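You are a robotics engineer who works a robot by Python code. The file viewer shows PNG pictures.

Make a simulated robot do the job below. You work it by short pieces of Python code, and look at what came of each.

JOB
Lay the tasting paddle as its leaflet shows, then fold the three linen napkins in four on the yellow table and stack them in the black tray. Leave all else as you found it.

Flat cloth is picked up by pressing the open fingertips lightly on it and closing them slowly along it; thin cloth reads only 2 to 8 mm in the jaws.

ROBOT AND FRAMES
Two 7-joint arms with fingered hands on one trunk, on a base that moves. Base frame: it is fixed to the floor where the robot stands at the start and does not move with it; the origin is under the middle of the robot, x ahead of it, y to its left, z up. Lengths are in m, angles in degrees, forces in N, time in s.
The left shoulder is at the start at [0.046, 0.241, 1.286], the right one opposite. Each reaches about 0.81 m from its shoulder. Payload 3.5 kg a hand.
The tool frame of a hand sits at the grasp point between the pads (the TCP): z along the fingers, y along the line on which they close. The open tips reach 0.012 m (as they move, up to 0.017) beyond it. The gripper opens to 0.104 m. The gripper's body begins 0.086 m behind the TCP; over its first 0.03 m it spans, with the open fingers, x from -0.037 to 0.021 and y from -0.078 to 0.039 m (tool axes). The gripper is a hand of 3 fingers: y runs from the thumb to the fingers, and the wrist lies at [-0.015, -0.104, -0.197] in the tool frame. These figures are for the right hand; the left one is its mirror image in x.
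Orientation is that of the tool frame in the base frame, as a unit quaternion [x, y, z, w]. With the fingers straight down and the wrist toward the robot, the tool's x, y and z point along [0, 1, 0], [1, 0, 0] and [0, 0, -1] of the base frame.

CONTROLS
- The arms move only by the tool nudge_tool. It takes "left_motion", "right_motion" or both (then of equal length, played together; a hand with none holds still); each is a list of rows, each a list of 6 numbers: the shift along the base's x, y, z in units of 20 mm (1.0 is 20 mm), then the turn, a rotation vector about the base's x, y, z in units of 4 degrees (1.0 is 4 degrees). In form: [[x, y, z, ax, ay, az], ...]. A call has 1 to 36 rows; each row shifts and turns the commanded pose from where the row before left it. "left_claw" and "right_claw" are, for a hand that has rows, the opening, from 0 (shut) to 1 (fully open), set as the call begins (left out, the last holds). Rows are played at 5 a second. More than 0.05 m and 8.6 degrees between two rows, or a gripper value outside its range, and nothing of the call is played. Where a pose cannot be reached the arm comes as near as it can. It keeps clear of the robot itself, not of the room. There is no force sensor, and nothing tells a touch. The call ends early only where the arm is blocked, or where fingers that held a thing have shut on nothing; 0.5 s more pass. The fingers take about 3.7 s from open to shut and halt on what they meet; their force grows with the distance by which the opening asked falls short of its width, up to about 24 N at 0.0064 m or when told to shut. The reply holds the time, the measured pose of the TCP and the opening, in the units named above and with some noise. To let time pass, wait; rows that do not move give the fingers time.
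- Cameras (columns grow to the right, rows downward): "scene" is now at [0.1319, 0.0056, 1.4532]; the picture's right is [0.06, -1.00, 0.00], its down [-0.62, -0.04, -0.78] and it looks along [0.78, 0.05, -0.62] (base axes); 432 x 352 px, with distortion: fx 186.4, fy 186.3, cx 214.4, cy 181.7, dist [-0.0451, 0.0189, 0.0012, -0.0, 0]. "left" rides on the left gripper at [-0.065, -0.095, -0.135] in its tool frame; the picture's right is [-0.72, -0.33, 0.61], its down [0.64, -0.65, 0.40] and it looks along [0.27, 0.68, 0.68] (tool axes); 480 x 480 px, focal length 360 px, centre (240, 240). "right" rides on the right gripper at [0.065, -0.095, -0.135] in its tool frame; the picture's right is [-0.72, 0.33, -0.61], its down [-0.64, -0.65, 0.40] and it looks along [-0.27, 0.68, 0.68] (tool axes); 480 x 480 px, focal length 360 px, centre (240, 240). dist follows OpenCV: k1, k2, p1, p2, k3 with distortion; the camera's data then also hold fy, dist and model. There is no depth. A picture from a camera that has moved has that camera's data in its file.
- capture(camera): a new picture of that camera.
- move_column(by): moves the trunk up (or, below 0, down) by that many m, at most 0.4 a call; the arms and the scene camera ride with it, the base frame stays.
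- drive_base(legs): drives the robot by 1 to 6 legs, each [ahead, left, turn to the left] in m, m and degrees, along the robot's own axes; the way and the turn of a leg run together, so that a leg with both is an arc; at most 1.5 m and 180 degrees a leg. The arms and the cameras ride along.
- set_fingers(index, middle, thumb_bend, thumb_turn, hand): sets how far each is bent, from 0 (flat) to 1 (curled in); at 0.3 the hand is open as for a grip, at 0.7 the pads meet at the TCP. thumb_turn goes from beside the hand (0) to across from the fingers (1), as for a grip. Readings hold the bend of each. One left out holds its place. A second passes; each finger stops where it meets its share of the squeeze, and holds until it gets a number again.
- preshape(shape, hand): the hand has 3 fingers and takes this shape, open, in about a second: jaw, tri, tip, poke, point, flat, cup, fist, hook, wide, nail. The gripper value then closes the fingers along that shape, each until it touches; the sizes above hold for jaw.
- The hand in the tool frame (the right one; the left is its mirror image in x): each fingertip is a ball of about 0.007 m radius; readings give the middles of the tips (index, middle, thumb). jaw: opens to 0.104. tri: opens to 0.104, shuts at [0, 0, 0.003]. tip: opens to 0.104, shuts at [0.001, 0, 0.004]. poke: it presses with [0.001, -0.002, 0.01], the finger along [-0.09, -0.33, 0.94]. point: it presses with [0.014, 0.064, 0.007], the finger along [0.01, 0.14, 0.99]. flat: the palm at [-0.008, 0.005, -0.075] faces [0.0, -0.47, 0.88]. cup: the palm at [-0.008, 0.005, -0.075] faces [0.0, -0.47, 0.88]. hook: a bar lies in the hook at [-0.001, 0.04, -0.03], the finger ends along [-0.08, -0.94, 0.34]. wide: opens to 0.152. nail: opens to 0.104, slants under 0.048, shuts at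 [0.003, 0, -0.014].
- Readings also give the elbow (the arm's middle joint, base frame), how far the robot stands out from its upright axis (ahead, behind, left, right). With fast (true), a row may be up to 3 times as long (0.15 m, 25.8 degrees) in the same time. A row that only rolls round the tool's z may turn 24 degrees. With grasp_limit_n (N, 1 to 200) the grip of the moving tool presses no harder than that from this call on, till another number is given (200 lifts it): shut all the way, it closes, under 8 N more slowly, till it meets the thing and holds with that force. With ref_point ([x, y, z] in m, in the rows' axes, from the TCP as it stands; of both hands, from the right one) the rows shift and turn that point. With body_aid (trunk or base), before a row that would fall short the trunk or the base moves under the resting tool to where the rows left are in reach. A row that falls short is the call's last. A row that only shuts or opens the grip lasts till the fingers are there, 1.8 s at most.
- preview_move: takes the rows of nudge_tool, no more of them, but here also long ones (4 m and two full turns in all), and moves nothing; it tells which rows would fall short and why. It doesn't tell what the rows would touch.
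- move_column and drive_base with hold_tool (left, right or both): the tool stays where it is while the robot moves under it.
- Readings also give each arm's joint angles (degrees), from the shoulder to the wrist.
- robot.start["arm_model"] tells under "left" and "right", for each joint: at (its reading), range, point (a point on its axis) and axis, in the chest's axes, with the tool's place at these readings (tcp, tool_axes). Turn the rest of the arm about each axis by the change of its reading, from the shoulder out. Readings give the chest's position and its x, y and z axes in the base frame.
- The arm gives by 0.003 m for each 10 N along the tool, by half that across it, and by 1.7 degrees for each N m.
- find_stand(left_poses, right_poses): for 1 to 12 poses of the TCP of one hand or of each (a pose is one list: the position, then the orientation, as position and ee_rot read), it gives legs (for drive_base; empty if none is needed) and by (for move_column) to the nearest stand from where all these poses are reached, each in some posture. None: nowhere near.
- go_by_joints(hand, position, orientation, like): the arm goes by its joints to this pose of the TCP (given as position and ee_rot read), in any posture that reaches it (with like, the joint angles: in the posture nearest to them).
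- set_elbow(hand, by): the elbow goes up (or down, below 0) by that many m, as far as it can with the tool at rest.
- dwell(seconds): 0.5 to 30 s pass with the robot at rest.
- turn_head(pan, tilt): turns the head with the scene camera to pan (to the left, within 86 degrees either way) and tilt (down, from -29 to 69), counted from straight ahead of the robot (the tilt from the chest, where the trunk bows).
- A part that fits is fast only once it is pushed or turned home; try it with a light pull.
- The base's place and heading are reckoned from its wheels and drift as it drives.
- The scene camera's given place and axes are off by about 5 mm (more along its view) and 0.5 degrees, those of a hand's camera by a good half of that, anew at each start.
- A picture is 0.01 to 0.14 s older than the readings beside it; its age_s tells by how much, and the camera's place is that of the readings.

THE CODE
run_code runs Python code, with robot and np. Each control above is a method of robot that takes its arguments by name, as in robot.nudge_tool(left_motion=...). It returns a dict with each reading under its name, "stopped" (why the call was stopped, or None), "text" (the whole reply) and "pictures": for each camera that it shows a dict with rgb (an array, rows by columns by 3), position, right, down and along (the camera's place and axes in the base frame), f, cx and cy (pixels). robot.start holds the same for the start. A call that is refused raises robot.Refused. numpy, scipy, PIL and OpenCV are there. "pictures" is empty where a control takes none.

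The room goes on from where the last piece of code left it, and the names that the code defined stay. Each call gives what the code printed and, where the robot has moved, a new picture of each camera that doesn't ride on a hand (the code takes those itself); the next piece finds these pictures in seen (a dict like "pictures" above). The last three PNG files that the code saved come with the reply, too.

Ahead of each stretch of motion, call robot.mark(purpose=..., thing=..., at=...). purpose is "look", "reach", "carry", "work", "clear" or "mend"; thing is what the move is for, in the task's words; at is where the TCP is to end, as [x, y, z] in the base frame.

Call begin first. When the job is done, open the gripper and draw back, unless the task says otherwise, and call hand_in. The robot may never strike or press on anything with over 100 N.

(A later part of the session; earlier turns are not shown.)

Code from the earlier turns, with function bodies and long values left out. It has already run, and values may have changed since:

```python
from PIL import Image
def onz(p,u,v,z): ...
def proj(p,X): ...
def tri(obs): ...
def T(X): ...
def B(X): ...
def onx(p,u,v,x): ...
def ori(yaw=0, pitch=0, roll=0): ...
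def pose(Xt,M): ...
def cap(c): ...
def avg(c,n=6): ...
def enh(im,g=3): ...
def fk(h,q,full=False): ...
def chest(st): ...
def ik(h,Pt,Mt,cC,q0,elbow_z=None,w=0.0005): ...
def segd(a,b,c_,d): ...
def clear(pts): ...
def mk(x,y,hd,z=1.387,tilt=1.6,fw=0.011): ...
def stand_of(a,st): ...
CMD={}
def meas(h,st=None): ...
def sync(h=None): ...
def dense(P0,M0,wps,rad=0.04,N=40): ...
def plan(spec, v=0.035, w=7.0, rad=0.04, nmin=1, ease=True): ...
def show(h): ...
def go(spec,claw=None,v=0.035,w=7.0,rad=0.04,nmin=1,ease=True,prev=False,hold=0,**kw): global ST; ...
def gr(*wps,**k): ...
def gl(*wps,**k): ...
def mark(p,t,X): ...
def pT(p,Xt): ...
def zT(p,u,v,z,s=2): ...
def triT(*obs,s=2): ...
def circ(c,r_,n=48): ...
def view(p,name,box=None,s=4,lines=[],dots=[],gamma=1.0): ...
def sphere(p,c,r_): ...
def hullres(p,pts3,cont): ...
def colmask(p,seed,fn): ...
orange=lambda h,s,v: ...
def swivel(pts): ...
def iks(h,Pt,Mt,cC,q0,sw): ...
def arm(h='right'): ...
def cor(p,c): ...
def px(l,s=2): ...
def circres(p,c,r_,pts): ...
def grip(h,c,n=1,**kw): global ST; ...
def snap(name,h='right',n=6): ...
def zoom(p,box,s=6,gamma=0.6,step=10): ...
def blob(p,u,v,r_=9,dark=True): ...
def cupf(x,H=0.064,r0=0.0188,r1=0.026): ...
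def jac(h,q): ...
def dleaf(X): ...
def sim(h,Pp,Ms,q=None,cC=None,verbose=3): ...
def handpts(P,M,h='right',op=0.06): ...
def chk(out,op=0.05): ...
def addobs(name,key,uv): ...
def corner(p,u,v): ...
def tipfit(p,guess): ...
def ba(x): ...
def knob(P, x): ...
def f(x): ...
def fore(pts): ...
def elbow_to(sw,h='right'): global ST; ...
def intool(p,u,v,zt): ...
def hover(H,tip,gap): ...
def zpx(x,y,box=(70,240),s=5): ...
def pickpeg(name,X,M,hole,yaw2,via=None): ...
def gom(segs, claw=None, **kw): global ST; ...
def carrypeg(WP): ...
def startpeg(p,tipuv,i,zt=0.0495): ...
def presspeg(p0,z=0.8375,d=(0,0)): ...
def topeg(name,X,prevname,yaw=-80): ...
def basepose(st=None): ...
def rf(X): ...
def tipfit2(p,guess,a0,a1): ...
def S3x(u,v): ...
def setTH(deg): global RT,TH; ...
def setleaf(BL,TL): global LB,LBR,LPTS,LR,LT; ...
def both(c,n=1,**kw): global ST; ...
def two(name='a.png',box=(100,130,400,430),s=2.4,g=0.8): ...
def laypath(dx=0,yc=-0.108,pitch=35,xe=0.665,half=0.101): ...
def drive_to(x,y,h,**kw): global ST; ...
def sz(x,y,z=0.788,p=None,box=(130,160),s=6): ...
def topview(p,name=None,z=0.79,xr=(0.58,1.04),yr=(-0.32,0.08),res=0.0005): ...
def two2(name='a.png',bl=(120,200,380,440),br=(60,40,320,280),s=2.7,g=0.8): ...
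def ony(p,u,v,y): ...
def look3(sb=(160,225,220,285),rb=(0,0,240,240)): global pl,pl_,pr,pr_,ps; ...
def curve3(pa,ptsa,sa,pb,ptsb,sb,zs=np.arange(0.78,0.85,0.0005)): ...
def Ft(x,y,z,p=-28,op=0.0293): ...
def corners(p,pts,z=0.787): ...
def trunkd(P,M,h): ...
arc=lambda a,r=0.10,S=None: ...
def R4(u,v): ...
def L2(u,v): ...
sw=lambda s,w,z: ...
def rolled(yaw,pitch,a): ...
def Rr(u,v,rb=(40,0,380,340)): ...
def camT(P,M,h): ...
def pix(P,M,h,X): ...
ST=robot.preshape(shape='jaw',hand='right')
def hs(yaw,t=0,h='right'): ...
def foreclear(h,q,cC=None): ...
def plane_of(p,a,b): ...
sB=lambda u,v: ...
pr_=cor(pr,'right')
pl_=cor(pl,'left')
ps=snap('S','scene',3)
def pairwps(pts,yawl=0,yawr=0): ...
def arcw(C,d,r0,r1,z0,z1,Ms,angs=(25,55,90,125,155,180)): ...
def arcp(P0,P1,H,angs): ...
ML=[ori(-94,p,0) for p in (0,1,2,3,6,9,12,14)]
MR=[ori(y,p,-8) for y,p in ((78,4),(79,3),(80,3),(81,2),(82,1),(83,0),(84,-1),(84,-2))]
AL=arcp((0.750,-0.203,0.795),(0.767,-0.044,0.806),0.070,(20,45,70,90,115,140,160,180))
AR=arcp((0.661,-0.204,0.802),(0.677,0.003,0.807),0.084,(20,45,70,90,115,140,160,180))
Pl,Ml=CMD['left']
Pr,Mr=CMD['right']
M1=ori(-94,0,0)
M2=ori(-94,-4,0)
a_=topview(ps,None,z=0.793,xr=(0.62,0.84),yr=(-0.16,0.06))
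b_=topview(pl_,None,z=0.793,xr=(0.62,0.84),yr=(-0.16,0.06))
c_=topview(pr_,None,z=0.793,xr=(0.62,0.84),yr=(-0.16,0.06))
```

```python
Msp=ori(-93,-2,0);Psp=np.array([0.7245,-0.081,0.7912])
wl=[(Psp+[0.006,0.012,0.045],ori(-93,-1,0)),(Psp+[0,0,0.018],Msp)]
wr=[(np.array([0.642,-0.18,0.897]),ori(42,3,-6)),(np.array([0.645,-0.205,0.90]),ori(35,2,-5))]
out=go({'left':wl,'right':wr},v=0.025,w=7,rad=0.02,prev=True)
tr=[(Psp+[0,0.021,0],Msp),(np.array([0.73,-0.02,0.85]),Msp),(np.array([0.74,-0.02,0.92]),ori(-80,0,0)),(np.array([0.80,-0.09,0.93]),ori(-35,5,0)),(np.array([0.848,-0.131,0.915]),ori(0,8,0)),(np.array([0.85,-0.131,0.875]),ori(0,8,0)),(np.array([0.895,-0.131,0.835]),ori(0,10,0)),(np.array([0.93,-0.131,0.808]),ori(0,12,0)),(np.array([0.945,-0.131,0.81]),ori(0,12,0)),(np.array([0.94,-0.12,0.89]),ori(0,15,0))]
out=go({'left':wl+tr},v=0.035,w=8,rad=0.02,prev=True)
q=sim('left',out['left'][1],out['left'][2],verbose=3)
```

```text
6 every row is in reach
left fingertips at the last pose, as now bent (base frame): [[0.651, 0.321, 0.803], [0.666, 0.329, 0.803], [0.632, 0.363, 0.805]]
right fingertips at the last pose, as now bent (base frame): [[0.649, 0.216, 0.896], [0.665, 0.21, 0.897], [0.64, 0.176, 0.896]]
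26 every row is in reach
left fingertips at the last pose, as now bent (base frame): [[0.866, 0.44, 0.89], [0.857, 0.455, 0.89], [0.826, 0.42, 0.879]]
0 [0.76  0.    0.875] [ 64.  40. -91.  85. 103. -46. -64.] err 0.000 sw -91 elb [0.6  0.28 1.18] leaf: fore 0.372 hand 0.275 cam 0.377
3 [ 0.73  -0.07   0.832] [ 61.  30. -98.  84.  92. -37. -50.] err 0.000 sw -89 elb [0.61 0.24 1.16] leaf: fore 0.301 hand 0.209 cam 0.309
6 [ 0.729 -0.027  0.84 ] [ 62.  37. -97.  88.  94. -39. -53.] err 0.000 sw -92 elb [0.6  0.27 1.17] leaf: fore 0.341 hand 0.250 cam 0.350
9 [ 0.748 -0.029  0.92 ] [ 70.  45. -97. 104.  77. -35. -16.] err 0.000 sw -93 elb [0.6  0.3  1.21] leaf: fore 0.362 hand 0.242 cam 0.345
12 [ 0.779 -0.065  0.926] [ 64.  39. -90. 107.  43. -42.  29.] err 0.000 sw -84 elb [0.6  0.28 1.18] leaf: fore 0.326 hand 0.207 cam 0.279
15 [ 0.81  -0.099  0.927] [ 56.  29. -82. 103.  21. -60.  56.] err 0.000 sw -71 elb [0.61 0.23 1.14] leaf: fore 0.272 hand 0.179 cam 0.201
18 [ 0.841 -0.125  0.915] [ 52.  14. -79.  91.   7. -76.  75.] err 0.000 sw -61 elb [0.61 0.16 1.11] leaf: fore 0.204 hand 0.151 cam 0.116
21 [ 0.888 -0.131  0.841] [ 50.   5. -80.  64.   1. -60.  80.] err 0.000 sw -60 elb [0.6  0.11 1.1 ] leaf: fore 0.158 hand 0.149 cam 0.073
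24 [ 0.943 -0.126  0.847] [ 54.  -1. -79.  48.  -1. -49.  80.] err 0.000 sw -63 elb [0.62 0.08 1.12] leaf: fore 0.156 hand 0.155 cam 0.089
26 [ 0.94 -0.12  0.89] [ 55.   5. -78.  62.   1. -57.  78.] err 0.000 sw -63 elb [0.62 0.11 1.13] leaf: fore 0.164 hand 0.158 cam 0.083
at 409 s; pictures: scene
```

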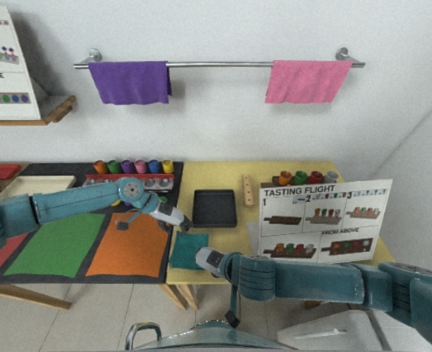

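```python
mark('reach','folded teal napkin',Psp)
a=go({'left':wl,'right':wr},claw={'left':0.47,'right':None},v=0.022,w=7,rad=0.02)
look3(sb=(150,205,250,295),rb=(0,120,360,480))
print(np.round(ST['left_fingertips'],4))
```

```text
left P [ 0.7252 -0.0829  0.8073] yaw/pitch/roll [-93.   -2.1  -0.2] err [ 0.7 -1.9 -1.9] mm 0.3 w 0.0464 elb [0.615 0.218 1.147] q [ 59.  26. -99.  80.  91. -36. -50.] chest z 1.3098
right P [ 0.6439 -0.2061  0.8994] yaw/pitch/roll [35.   1.9 -5.3] err [-1.1 -1.1 -0.6] mm 0.3 w 0.0254 elb [ 0.491 -0.541  1.085] q [ 28.  40. -76. 131.   2. -73.  47.] chest z 1.3098
[[-0.0066  0.0313  0.0031]
 [ 0.011   0.0308  0.0034]
 [-0.0001 -0.0324  0.004 ]]
at 411 s; pictures: scene, s.png, a.png
```

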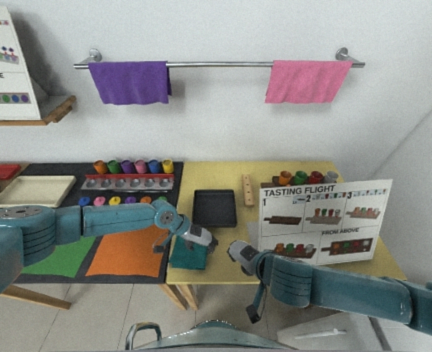

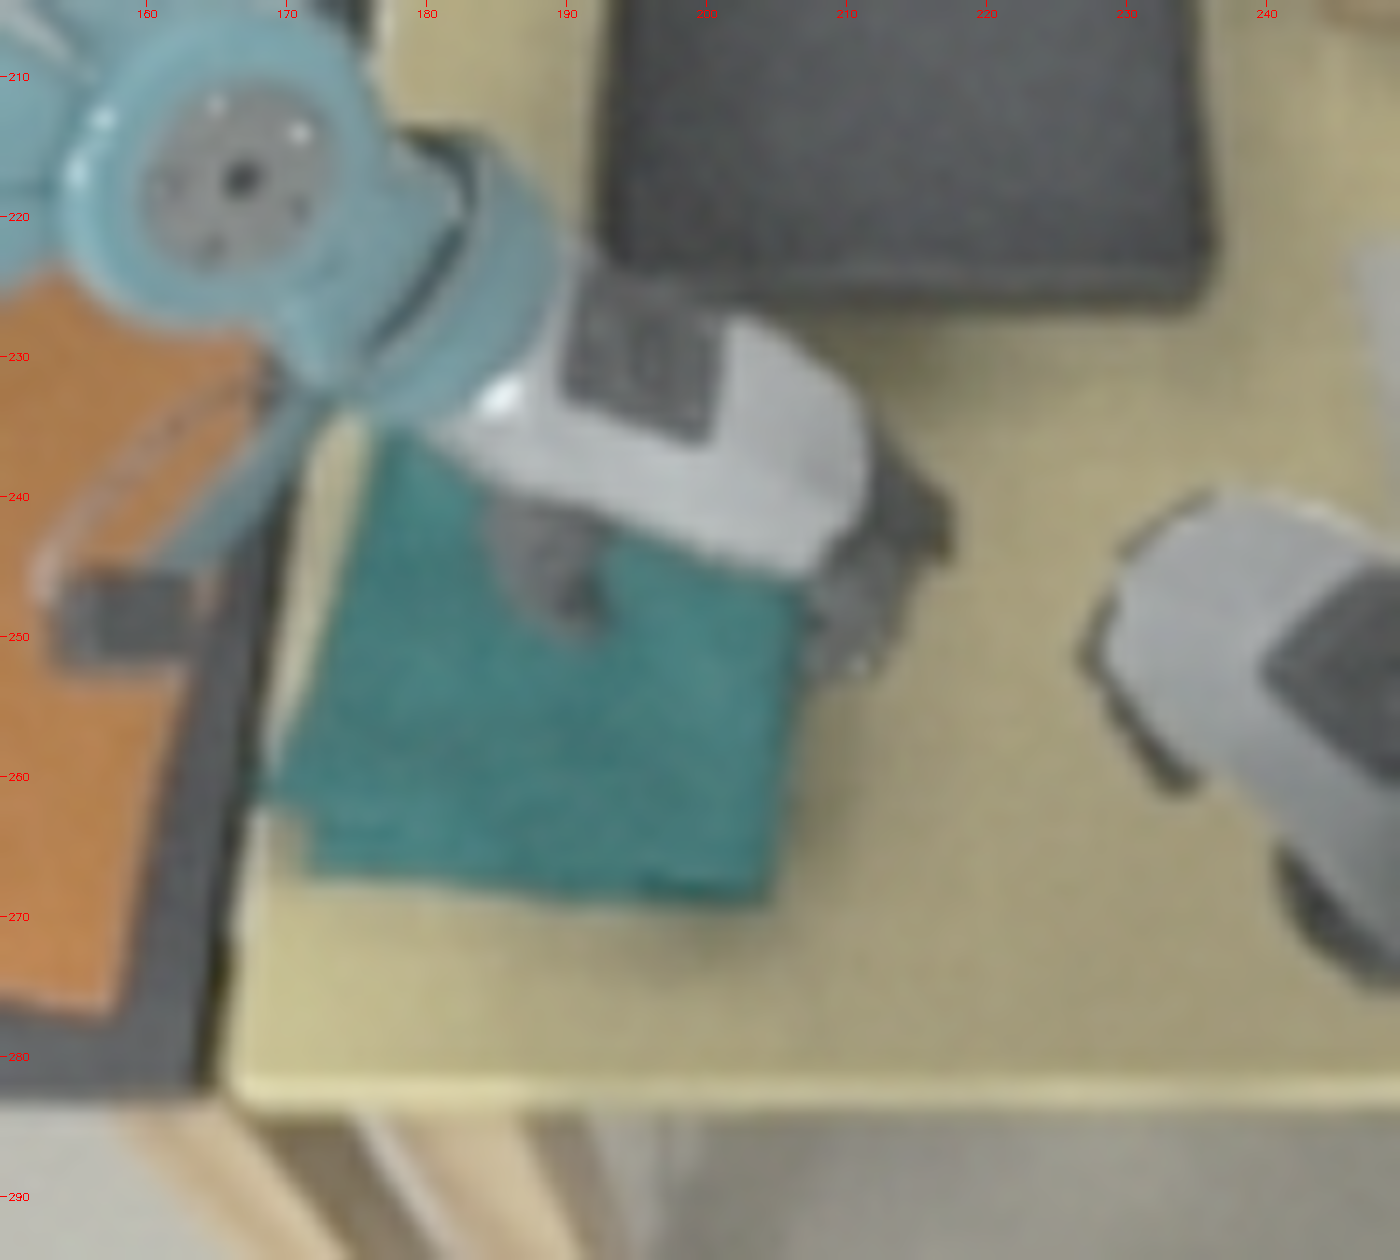

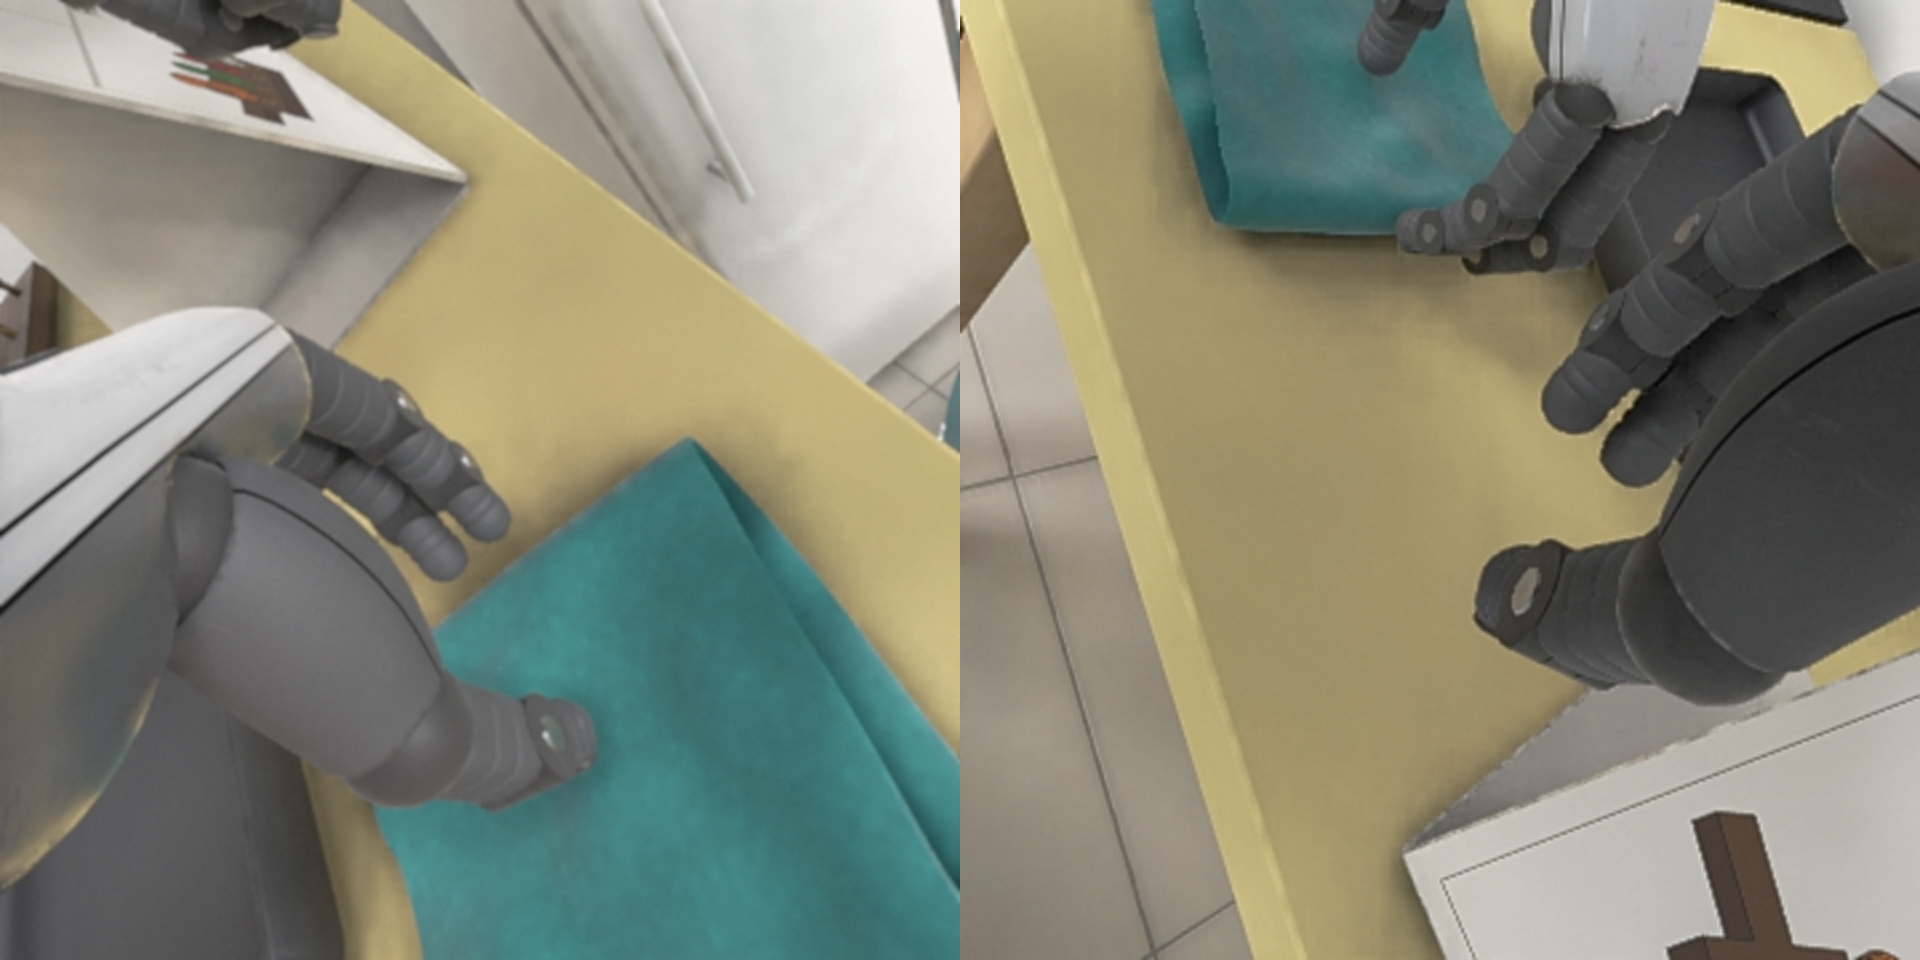

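```python
a=go({'left':[(Psp+[0,-0.001,0.006],Msp),(Psp+[0,-0.001,0],Msp)]},v=0.006,rad=0.003)
yl_=Msp[:,1].copy();yl_[2]=0
a=go({'left':[(Psp+[0,-0.001,0.0008]-0.021*yl_,ori(-93,-1,0))]},v=0.0027,ease=False,claw=0,grasp_limit_n=15,hold=2)
look3(sb=(150,205,250,295),rb=(0,40,300,340))
print(np.round(ST['left_fingertips'],4))
```

```text
left P [ 0.7256 -0.0847  0.7921] yaw/pitch/roll [-93.   -1.8  -0.3] err [ 1.1 -2.7  0.9] mm 0.4 w 0.0483 elb [0.61  0.21  1.136] q [ 57.  25. -98.  76.  92. -35. -54.] chest z 1.3098
left P [ 0.7266 -0.064   0.7927] yaw/pitch/roll [-92.8  -0.9   0. ] err [ 1.  -3.   0.7] mm 0.2 w 0.0 elb [0.603 0.228 1.137] q [ 56.  28. -96.  77.  94. -36. -58.] chest z 1.3098
[[-0.0056  0.0047  0.005 ]
 [ 0.0104  0.0038  0.0046]
 [ 0.0005 -0.0125  0.0043]]
at 416 s; pictures: scene, s.png, a.png
```

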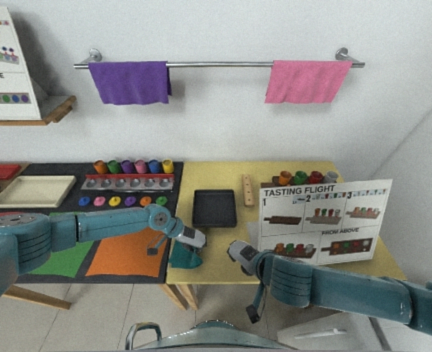

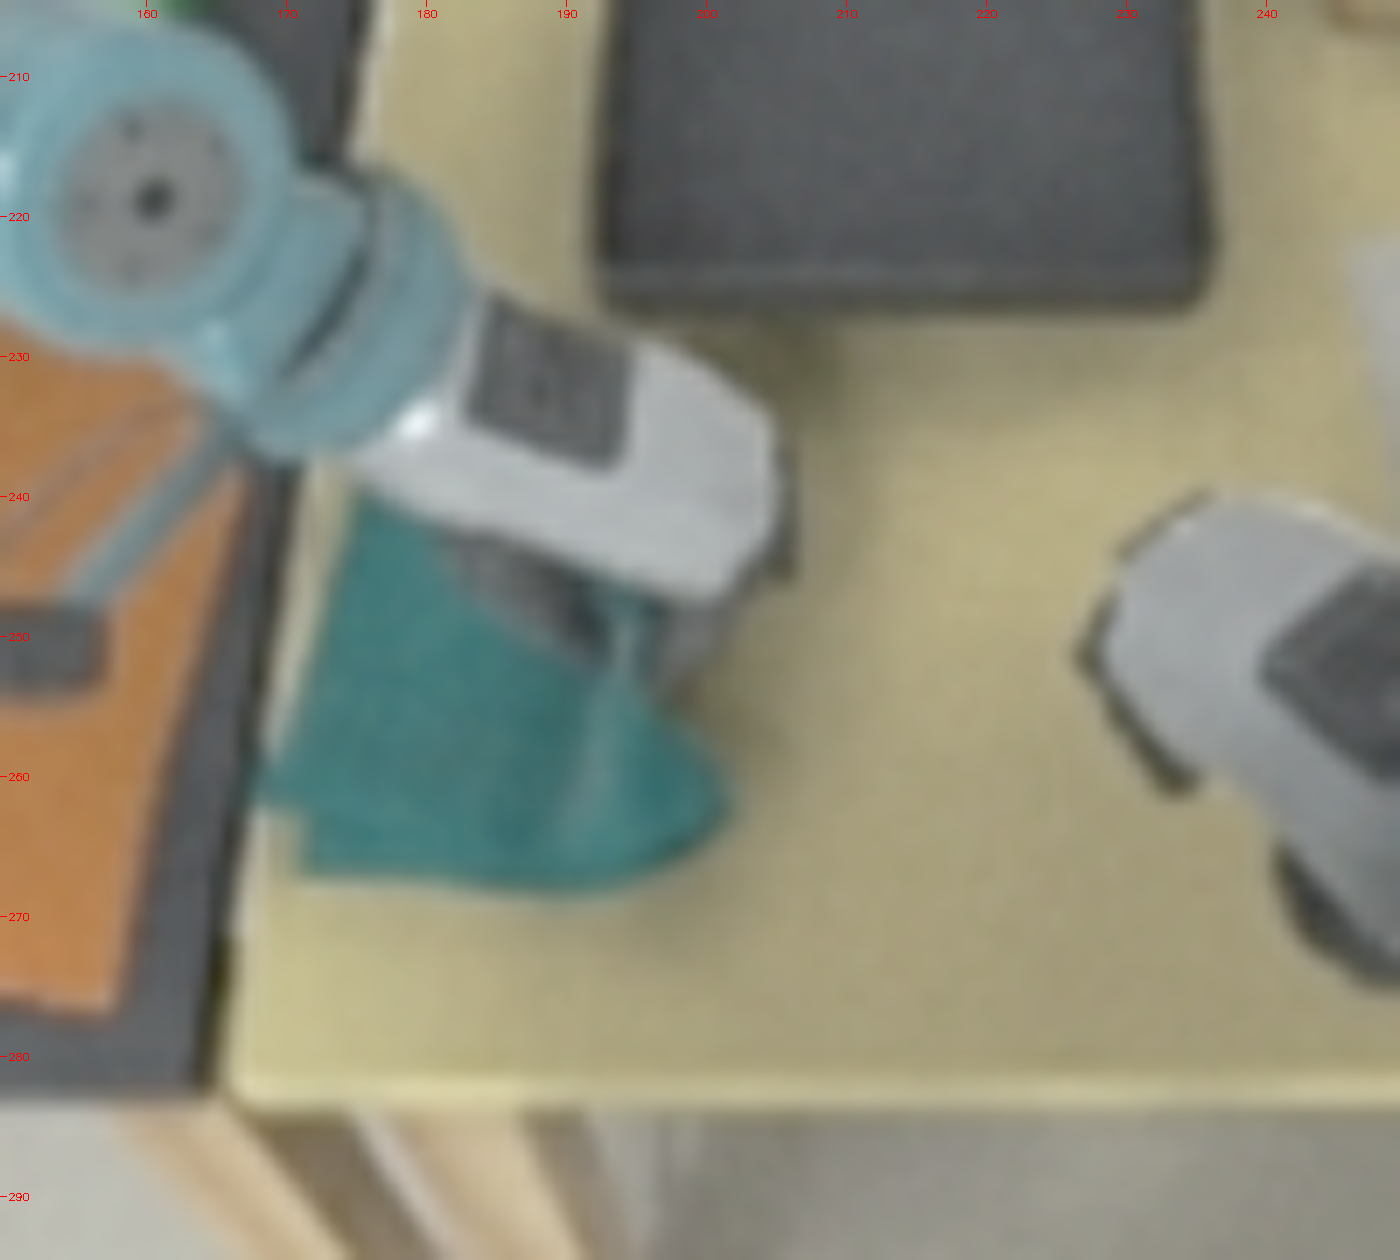

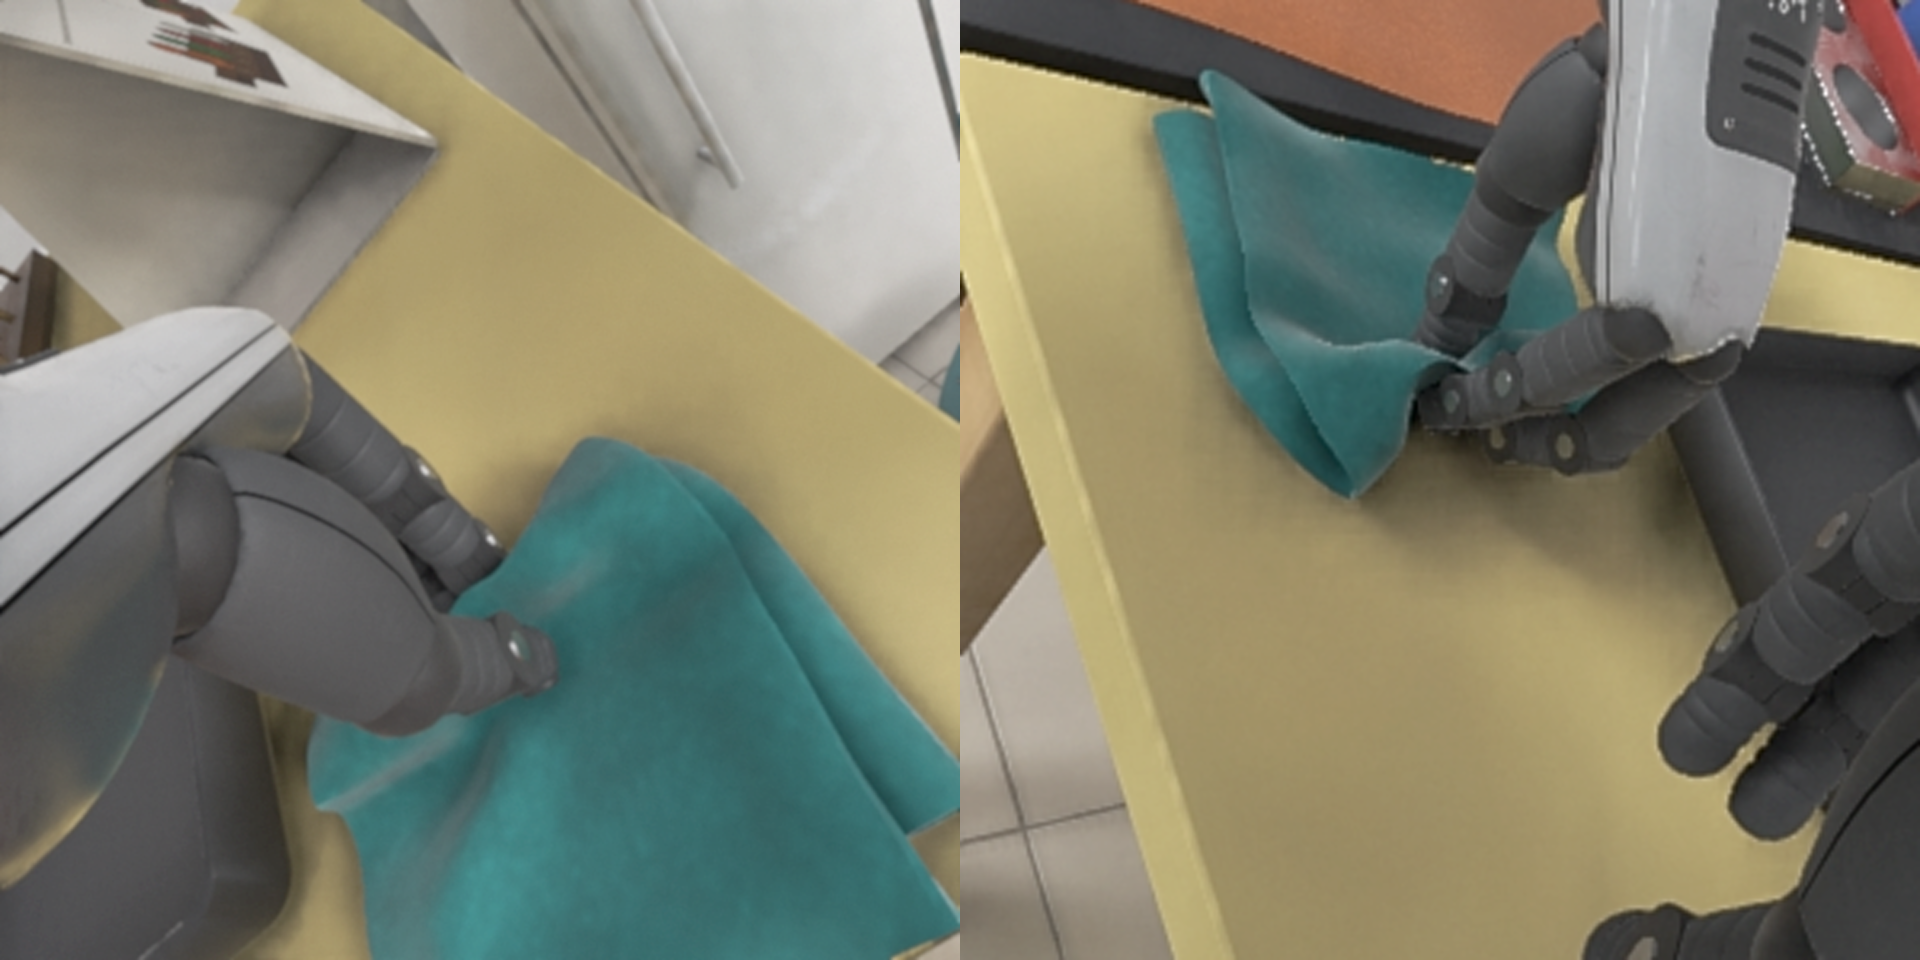

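```python
mark('carry','folded teal napkin into the black tray',(0.93,-0.131,0.808))
Pl,Ml=CMD['left']
a=go({'left':[(Pl+[0,0.004,0.025],Ml),(np.array([0.73,-0.03,0.88]),Ml),(np.array([0.745,-0.035,0.922]),ori(-82,0,0))]},v=0.015,w=5,rad=0.03)
look3(sb=(150,195,250,285),rb=(0,0,480,480))
print(np.round(ST['left_fingertips'],4))
```

```text
left P [ 0.7458 -0.0372  0.9205] yaw/pitch/roll [-82.2   0.   -0.3] err [ 0.8 -2.2 -1.5] mm 0.3 w 0.0 elb [0.603 0.292 1.207] q [ 69.  42. -95. 101.  86. -40. -30.] chest z 1.3098
[[-0.0037  0.0054  0.0042]
 [ 0.0104  0.0038  0.0046]
 [ 0.0012 -0.0117  0.0039]]
at 421 s; pictures: scene, s.png, a.png
```

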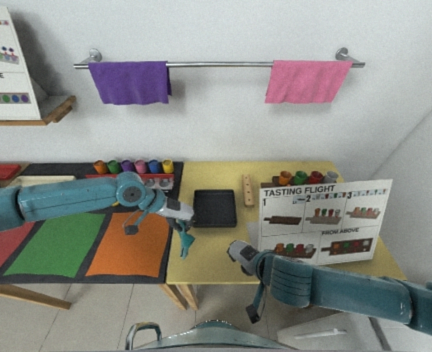

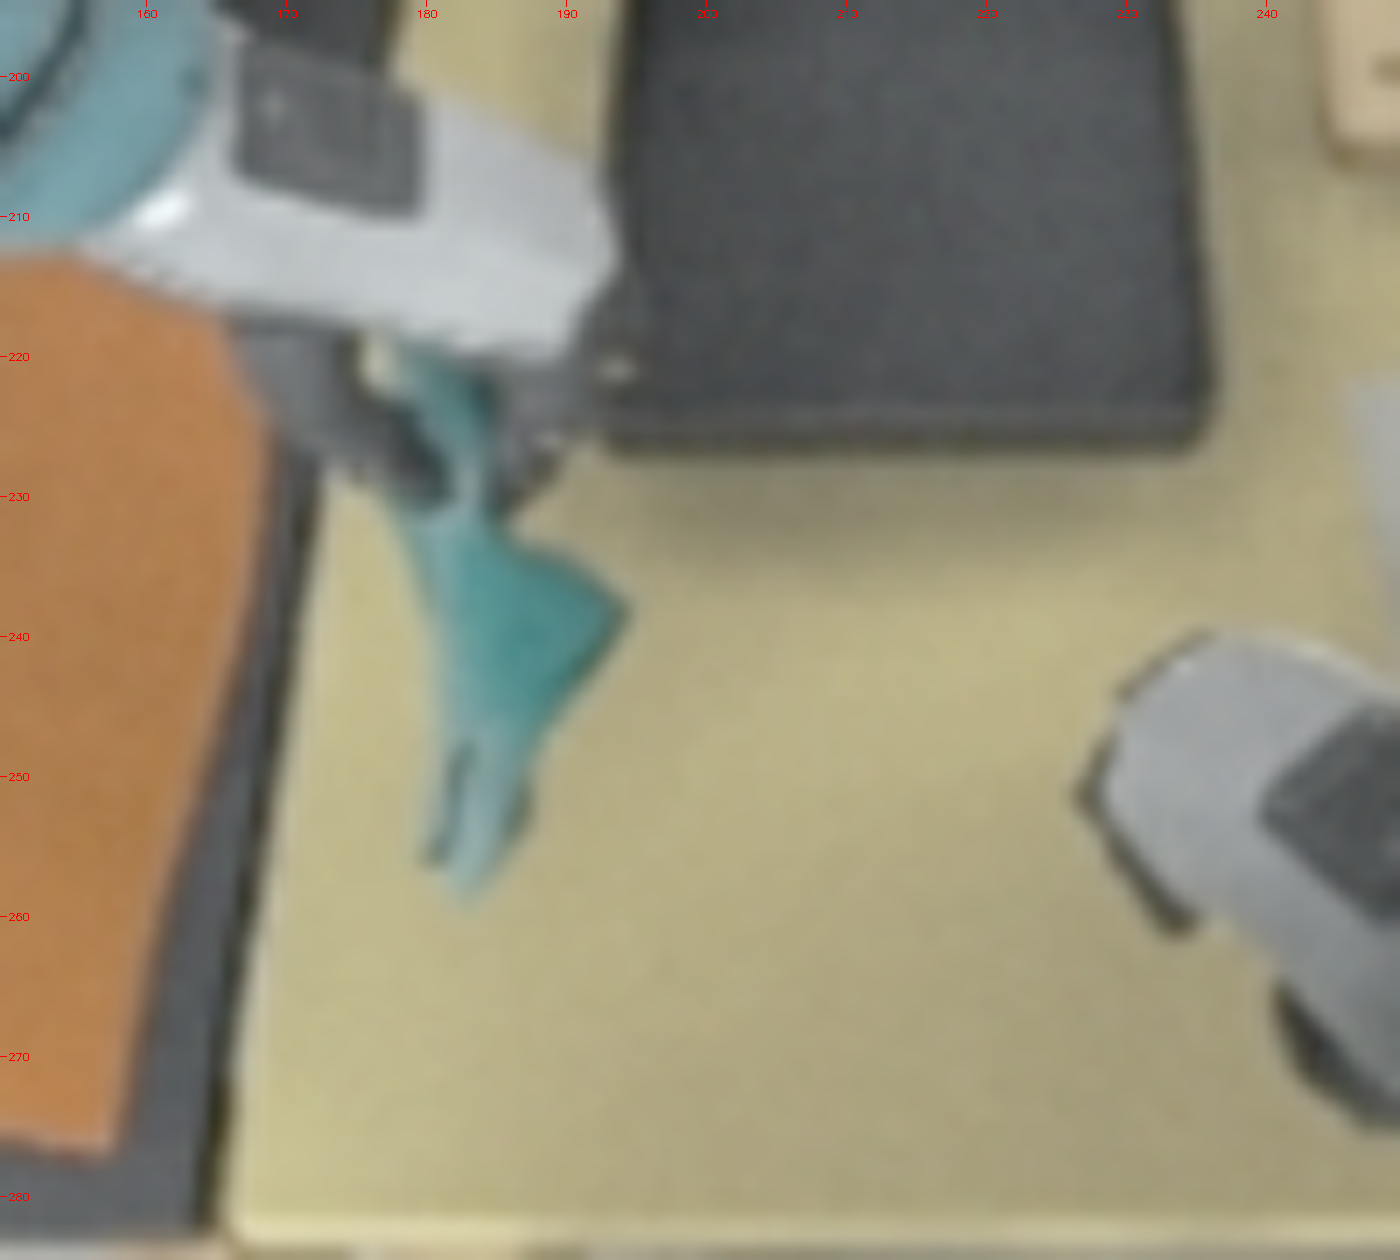

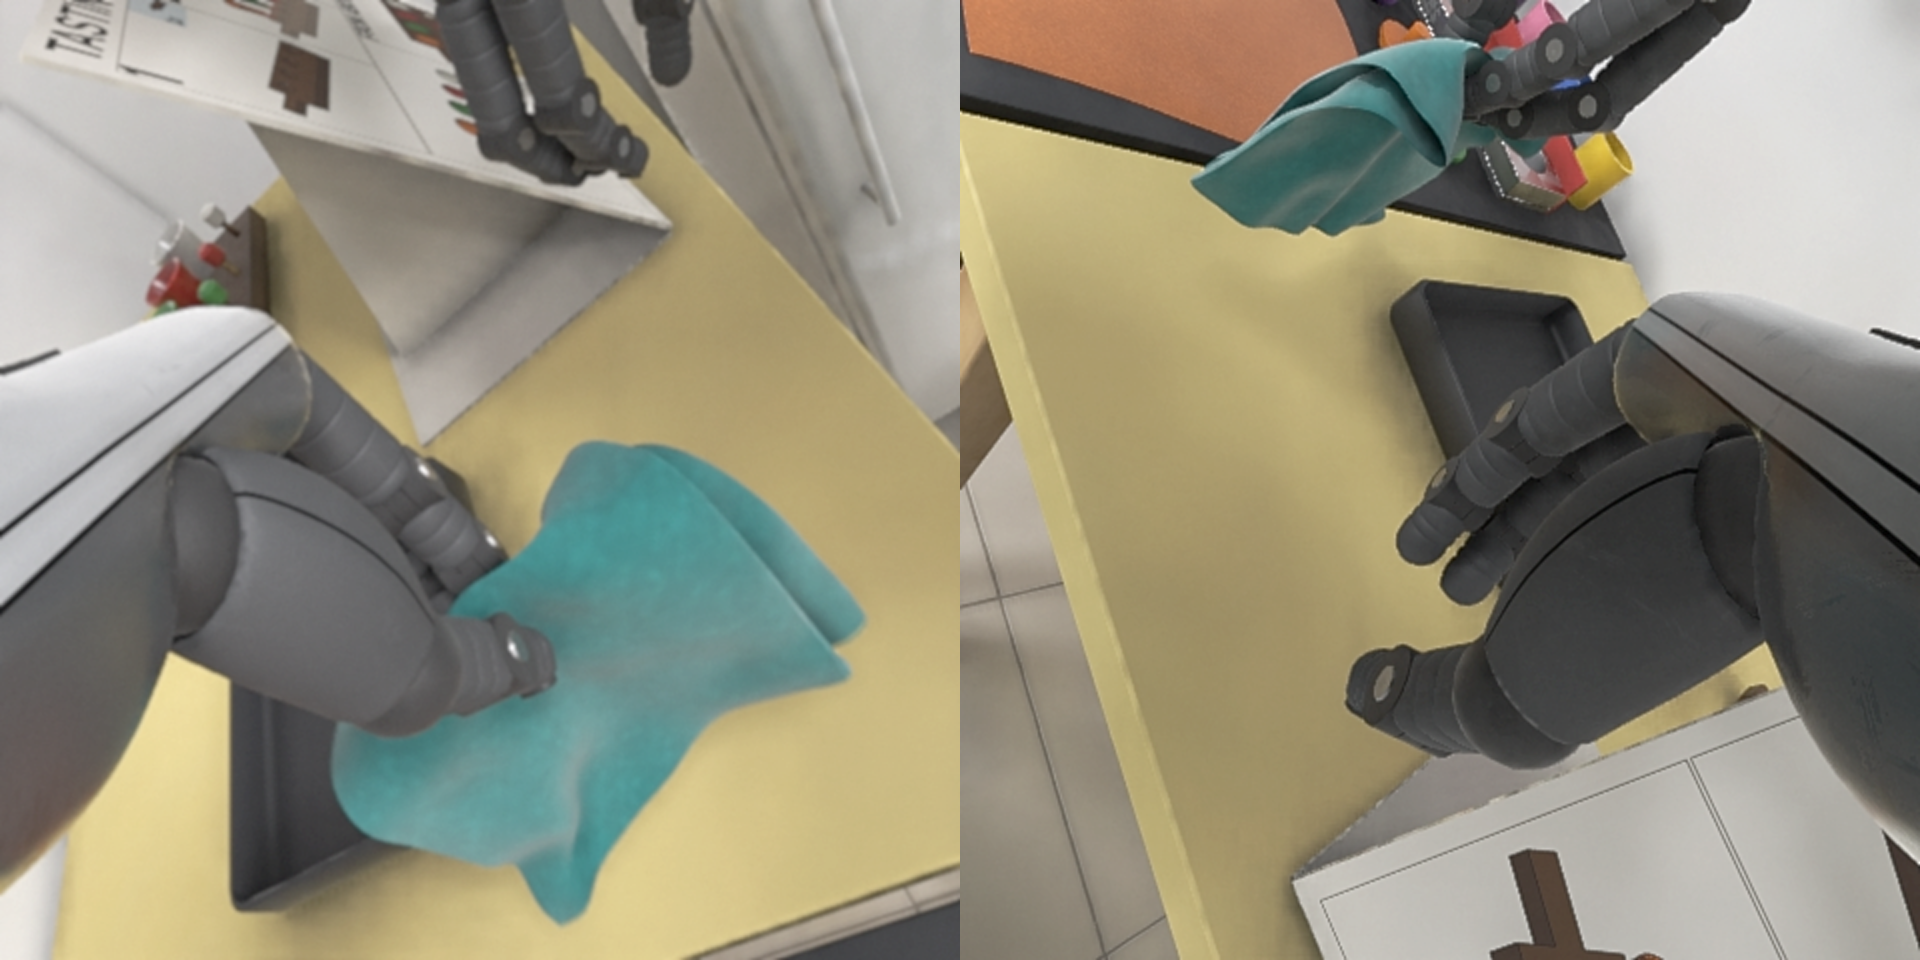

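```python
Pm,Mm=meas('left') if len(meas('left'))==2 else meas('left')[:2]
def rel(X): return (Mm.T@(X-Pm)).round(4)
X=tri([(pl_,*L2(865,620)),(pr_,*L2(1193-960,181))]);print('F bot',T(X[0]).round(4),rel(T(X[0])),X[1])
X=tri([(pl_,*L2(590,440)),(pr_,*L2(1443-960,166)),(ps,150+628/14-.5,195+610/14-.5)]);print('kink',T(X[0]).round(4),rel(T(X[0])),X[1])
X=tri([(pl_,*L2(850,675)),(ps,150+432/14-.5,195+862/14-.5)]);print('F top',T(X[0]).round(4),rel(T(X[0])),X[1])
for nm,(u,v) in {'Bcorner':(565,922),'Bspine':(333,765)}.items():
    o=T(pl_['position']);dd=zT(pl_,u,v,0.8)-o
    for yy in (-0.01,0.0,0.015):
        t=(yy-(Mm.T@(o-Pm))[1])/(Mm.T@dd)[1];print(nm,rel(o+t*dd))
```

```text
F bot [ 0.6816 -0.028   0.8323] [-0.062  -0.0178  0.0885] [0.0008, 0.0008]
kink [ 0.7126 -0.0718  0.9144] [-0.0375  0.0298  0.0062] [0.0028, 0.0031, 0.0035]
F top [ 0.692  -0.0168  0.8287] [-0.0501 -0.0275  0.092 ] [0.0022, 0.0022]
Bcorner [ 0.1378 -0.01    0.2141]
Bcorner [ 0.1613 -0.      0.2546]
Bcorner [0.1965 0.015  0.3155]
Bspine [ 0.0527 -0.01   -0.0098]
Bspine [ 0.0663 -0.      0.0047]
Bspine [0.0867 0.015  0.0263]
at 421 s; pictures: none, as the robot has not moved
```

```python
ty=-0.130
a=go({'left':[(np.array([0.80,-0.09,0.93]),ori(-38,3,0)),(np.array([0.852,ty,0.918]),ori(-2,5,0)),(np.array([0.864,ty,0.897]),ori(0,6,0))]},v=0.025,w=6,rad=0.03)
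look3(sb=(170,175,260,255),rb=(120,60,420,360))
```

```text
left P [ 0.8639 -0.1322  0.8959] yaw/pitch/roll [-0.1  6.2  0.1] err [-0.1 -2.2 -1.1] mm 0.2 w 0.0 elb [0.614 0.131 1.115] q [ 53.   9. -78.  80.   8. -73.  76.] chest z 1.3094
at 430 s; pictures: scene, s.png, a.png
```

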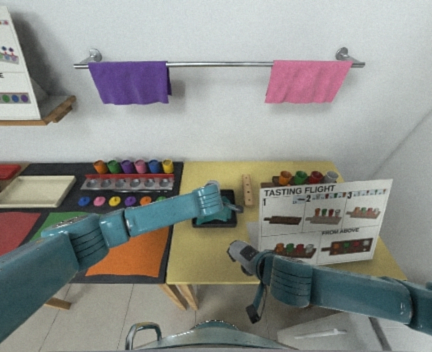

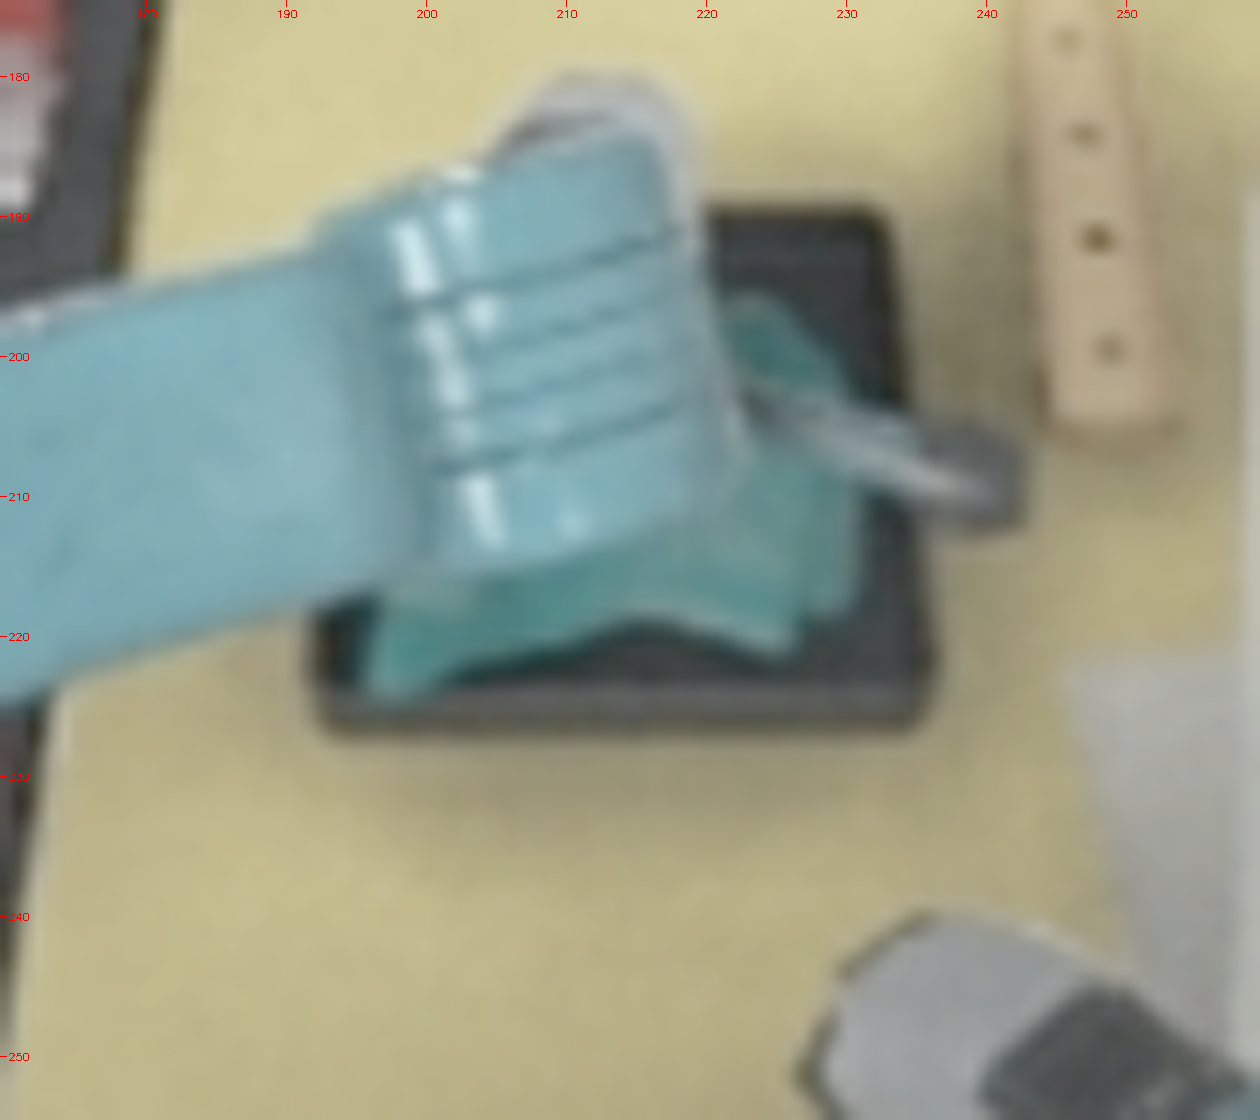

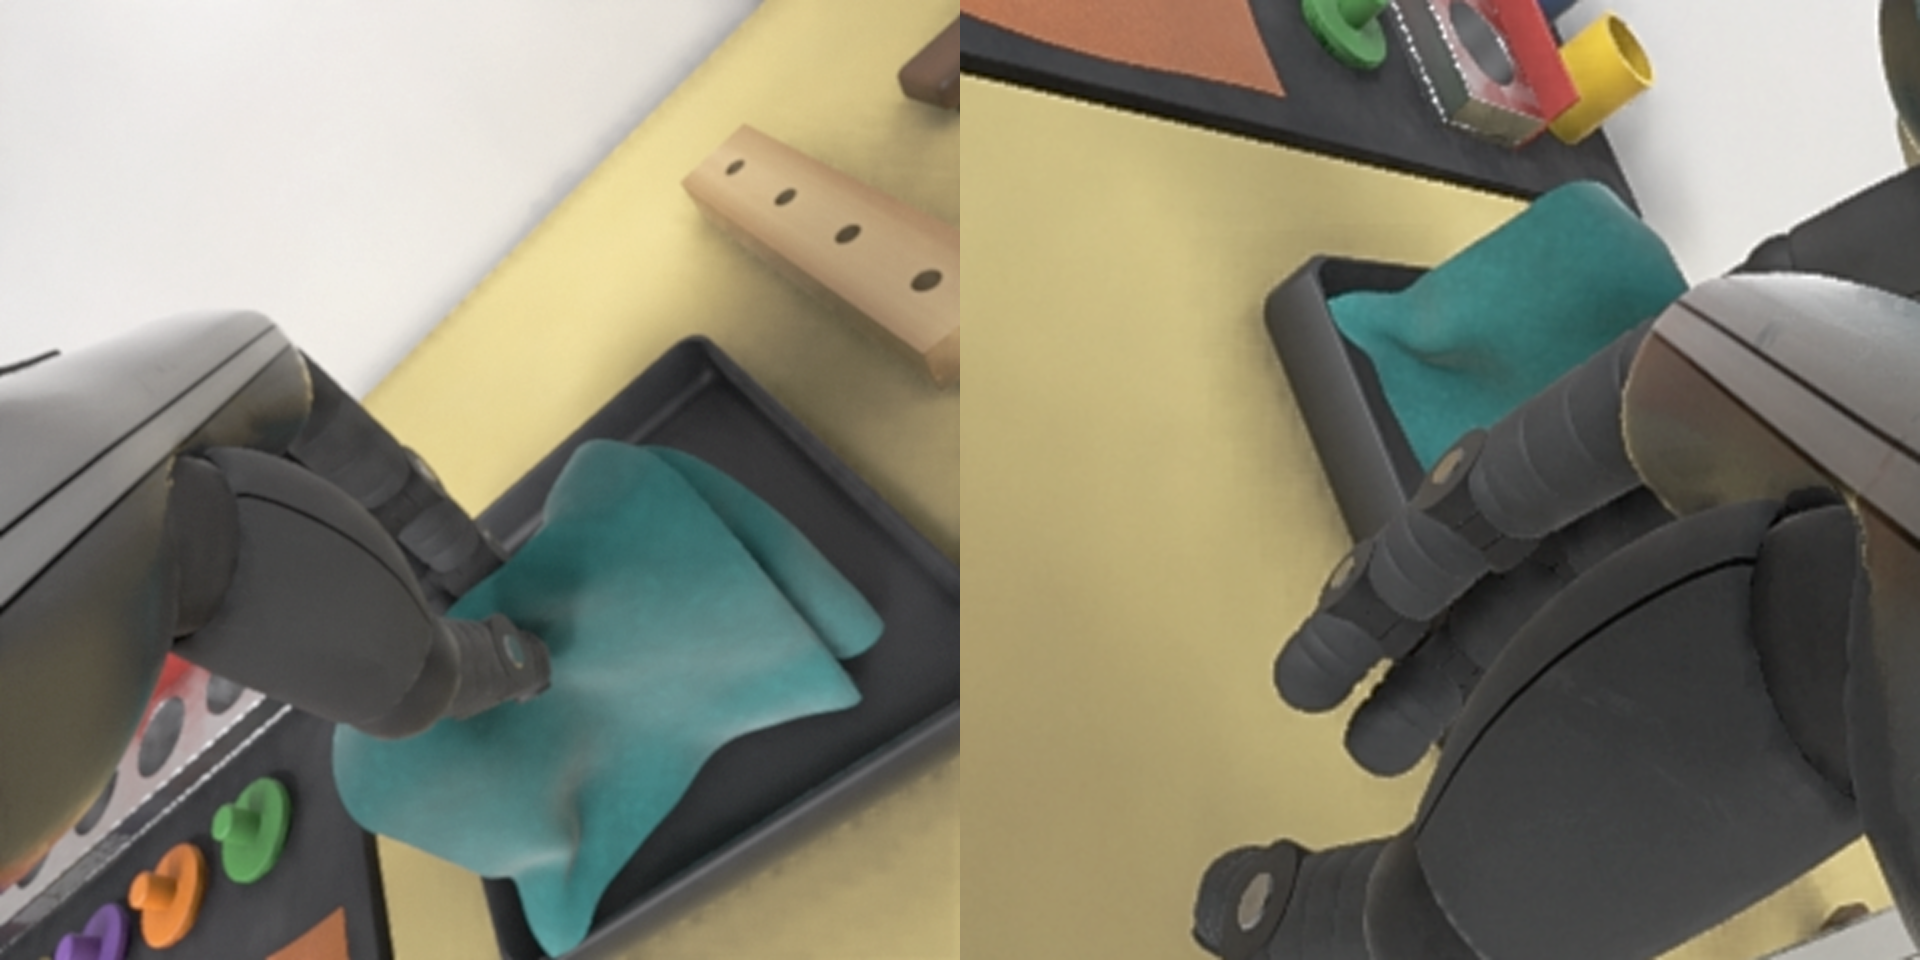

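```python
ty=-0.131
a=go({'left':[(np.array([0.876,ty,0.876]),ori(0,7,0)),(np.array([0.904,ty,0.845]),ori(0,9,0)),(np.array([0.926,ty,0.821]),ori(0,10,0)),(np.array([0.934,ty,0.809]),ori(0,10,0))]},v=0.012,w=6,rad=0.02)
look3(sb=(170,175,260,255),rb=(120,60,420,360))
```

```text
left P [ 0.9347 -0.1327  0.8082] yaw/pitch/roll [-0.3 10.  -0.2] err [ 0.7 -1.7 -0.8] mm 0.3 w 0.0 elb [0.611 0.038 1.125] q [ 54.  -8. -85.  31.   5. -40.  82.] chest z 1.3096
at 432 s; pictures: scene, s.png, a.png
```

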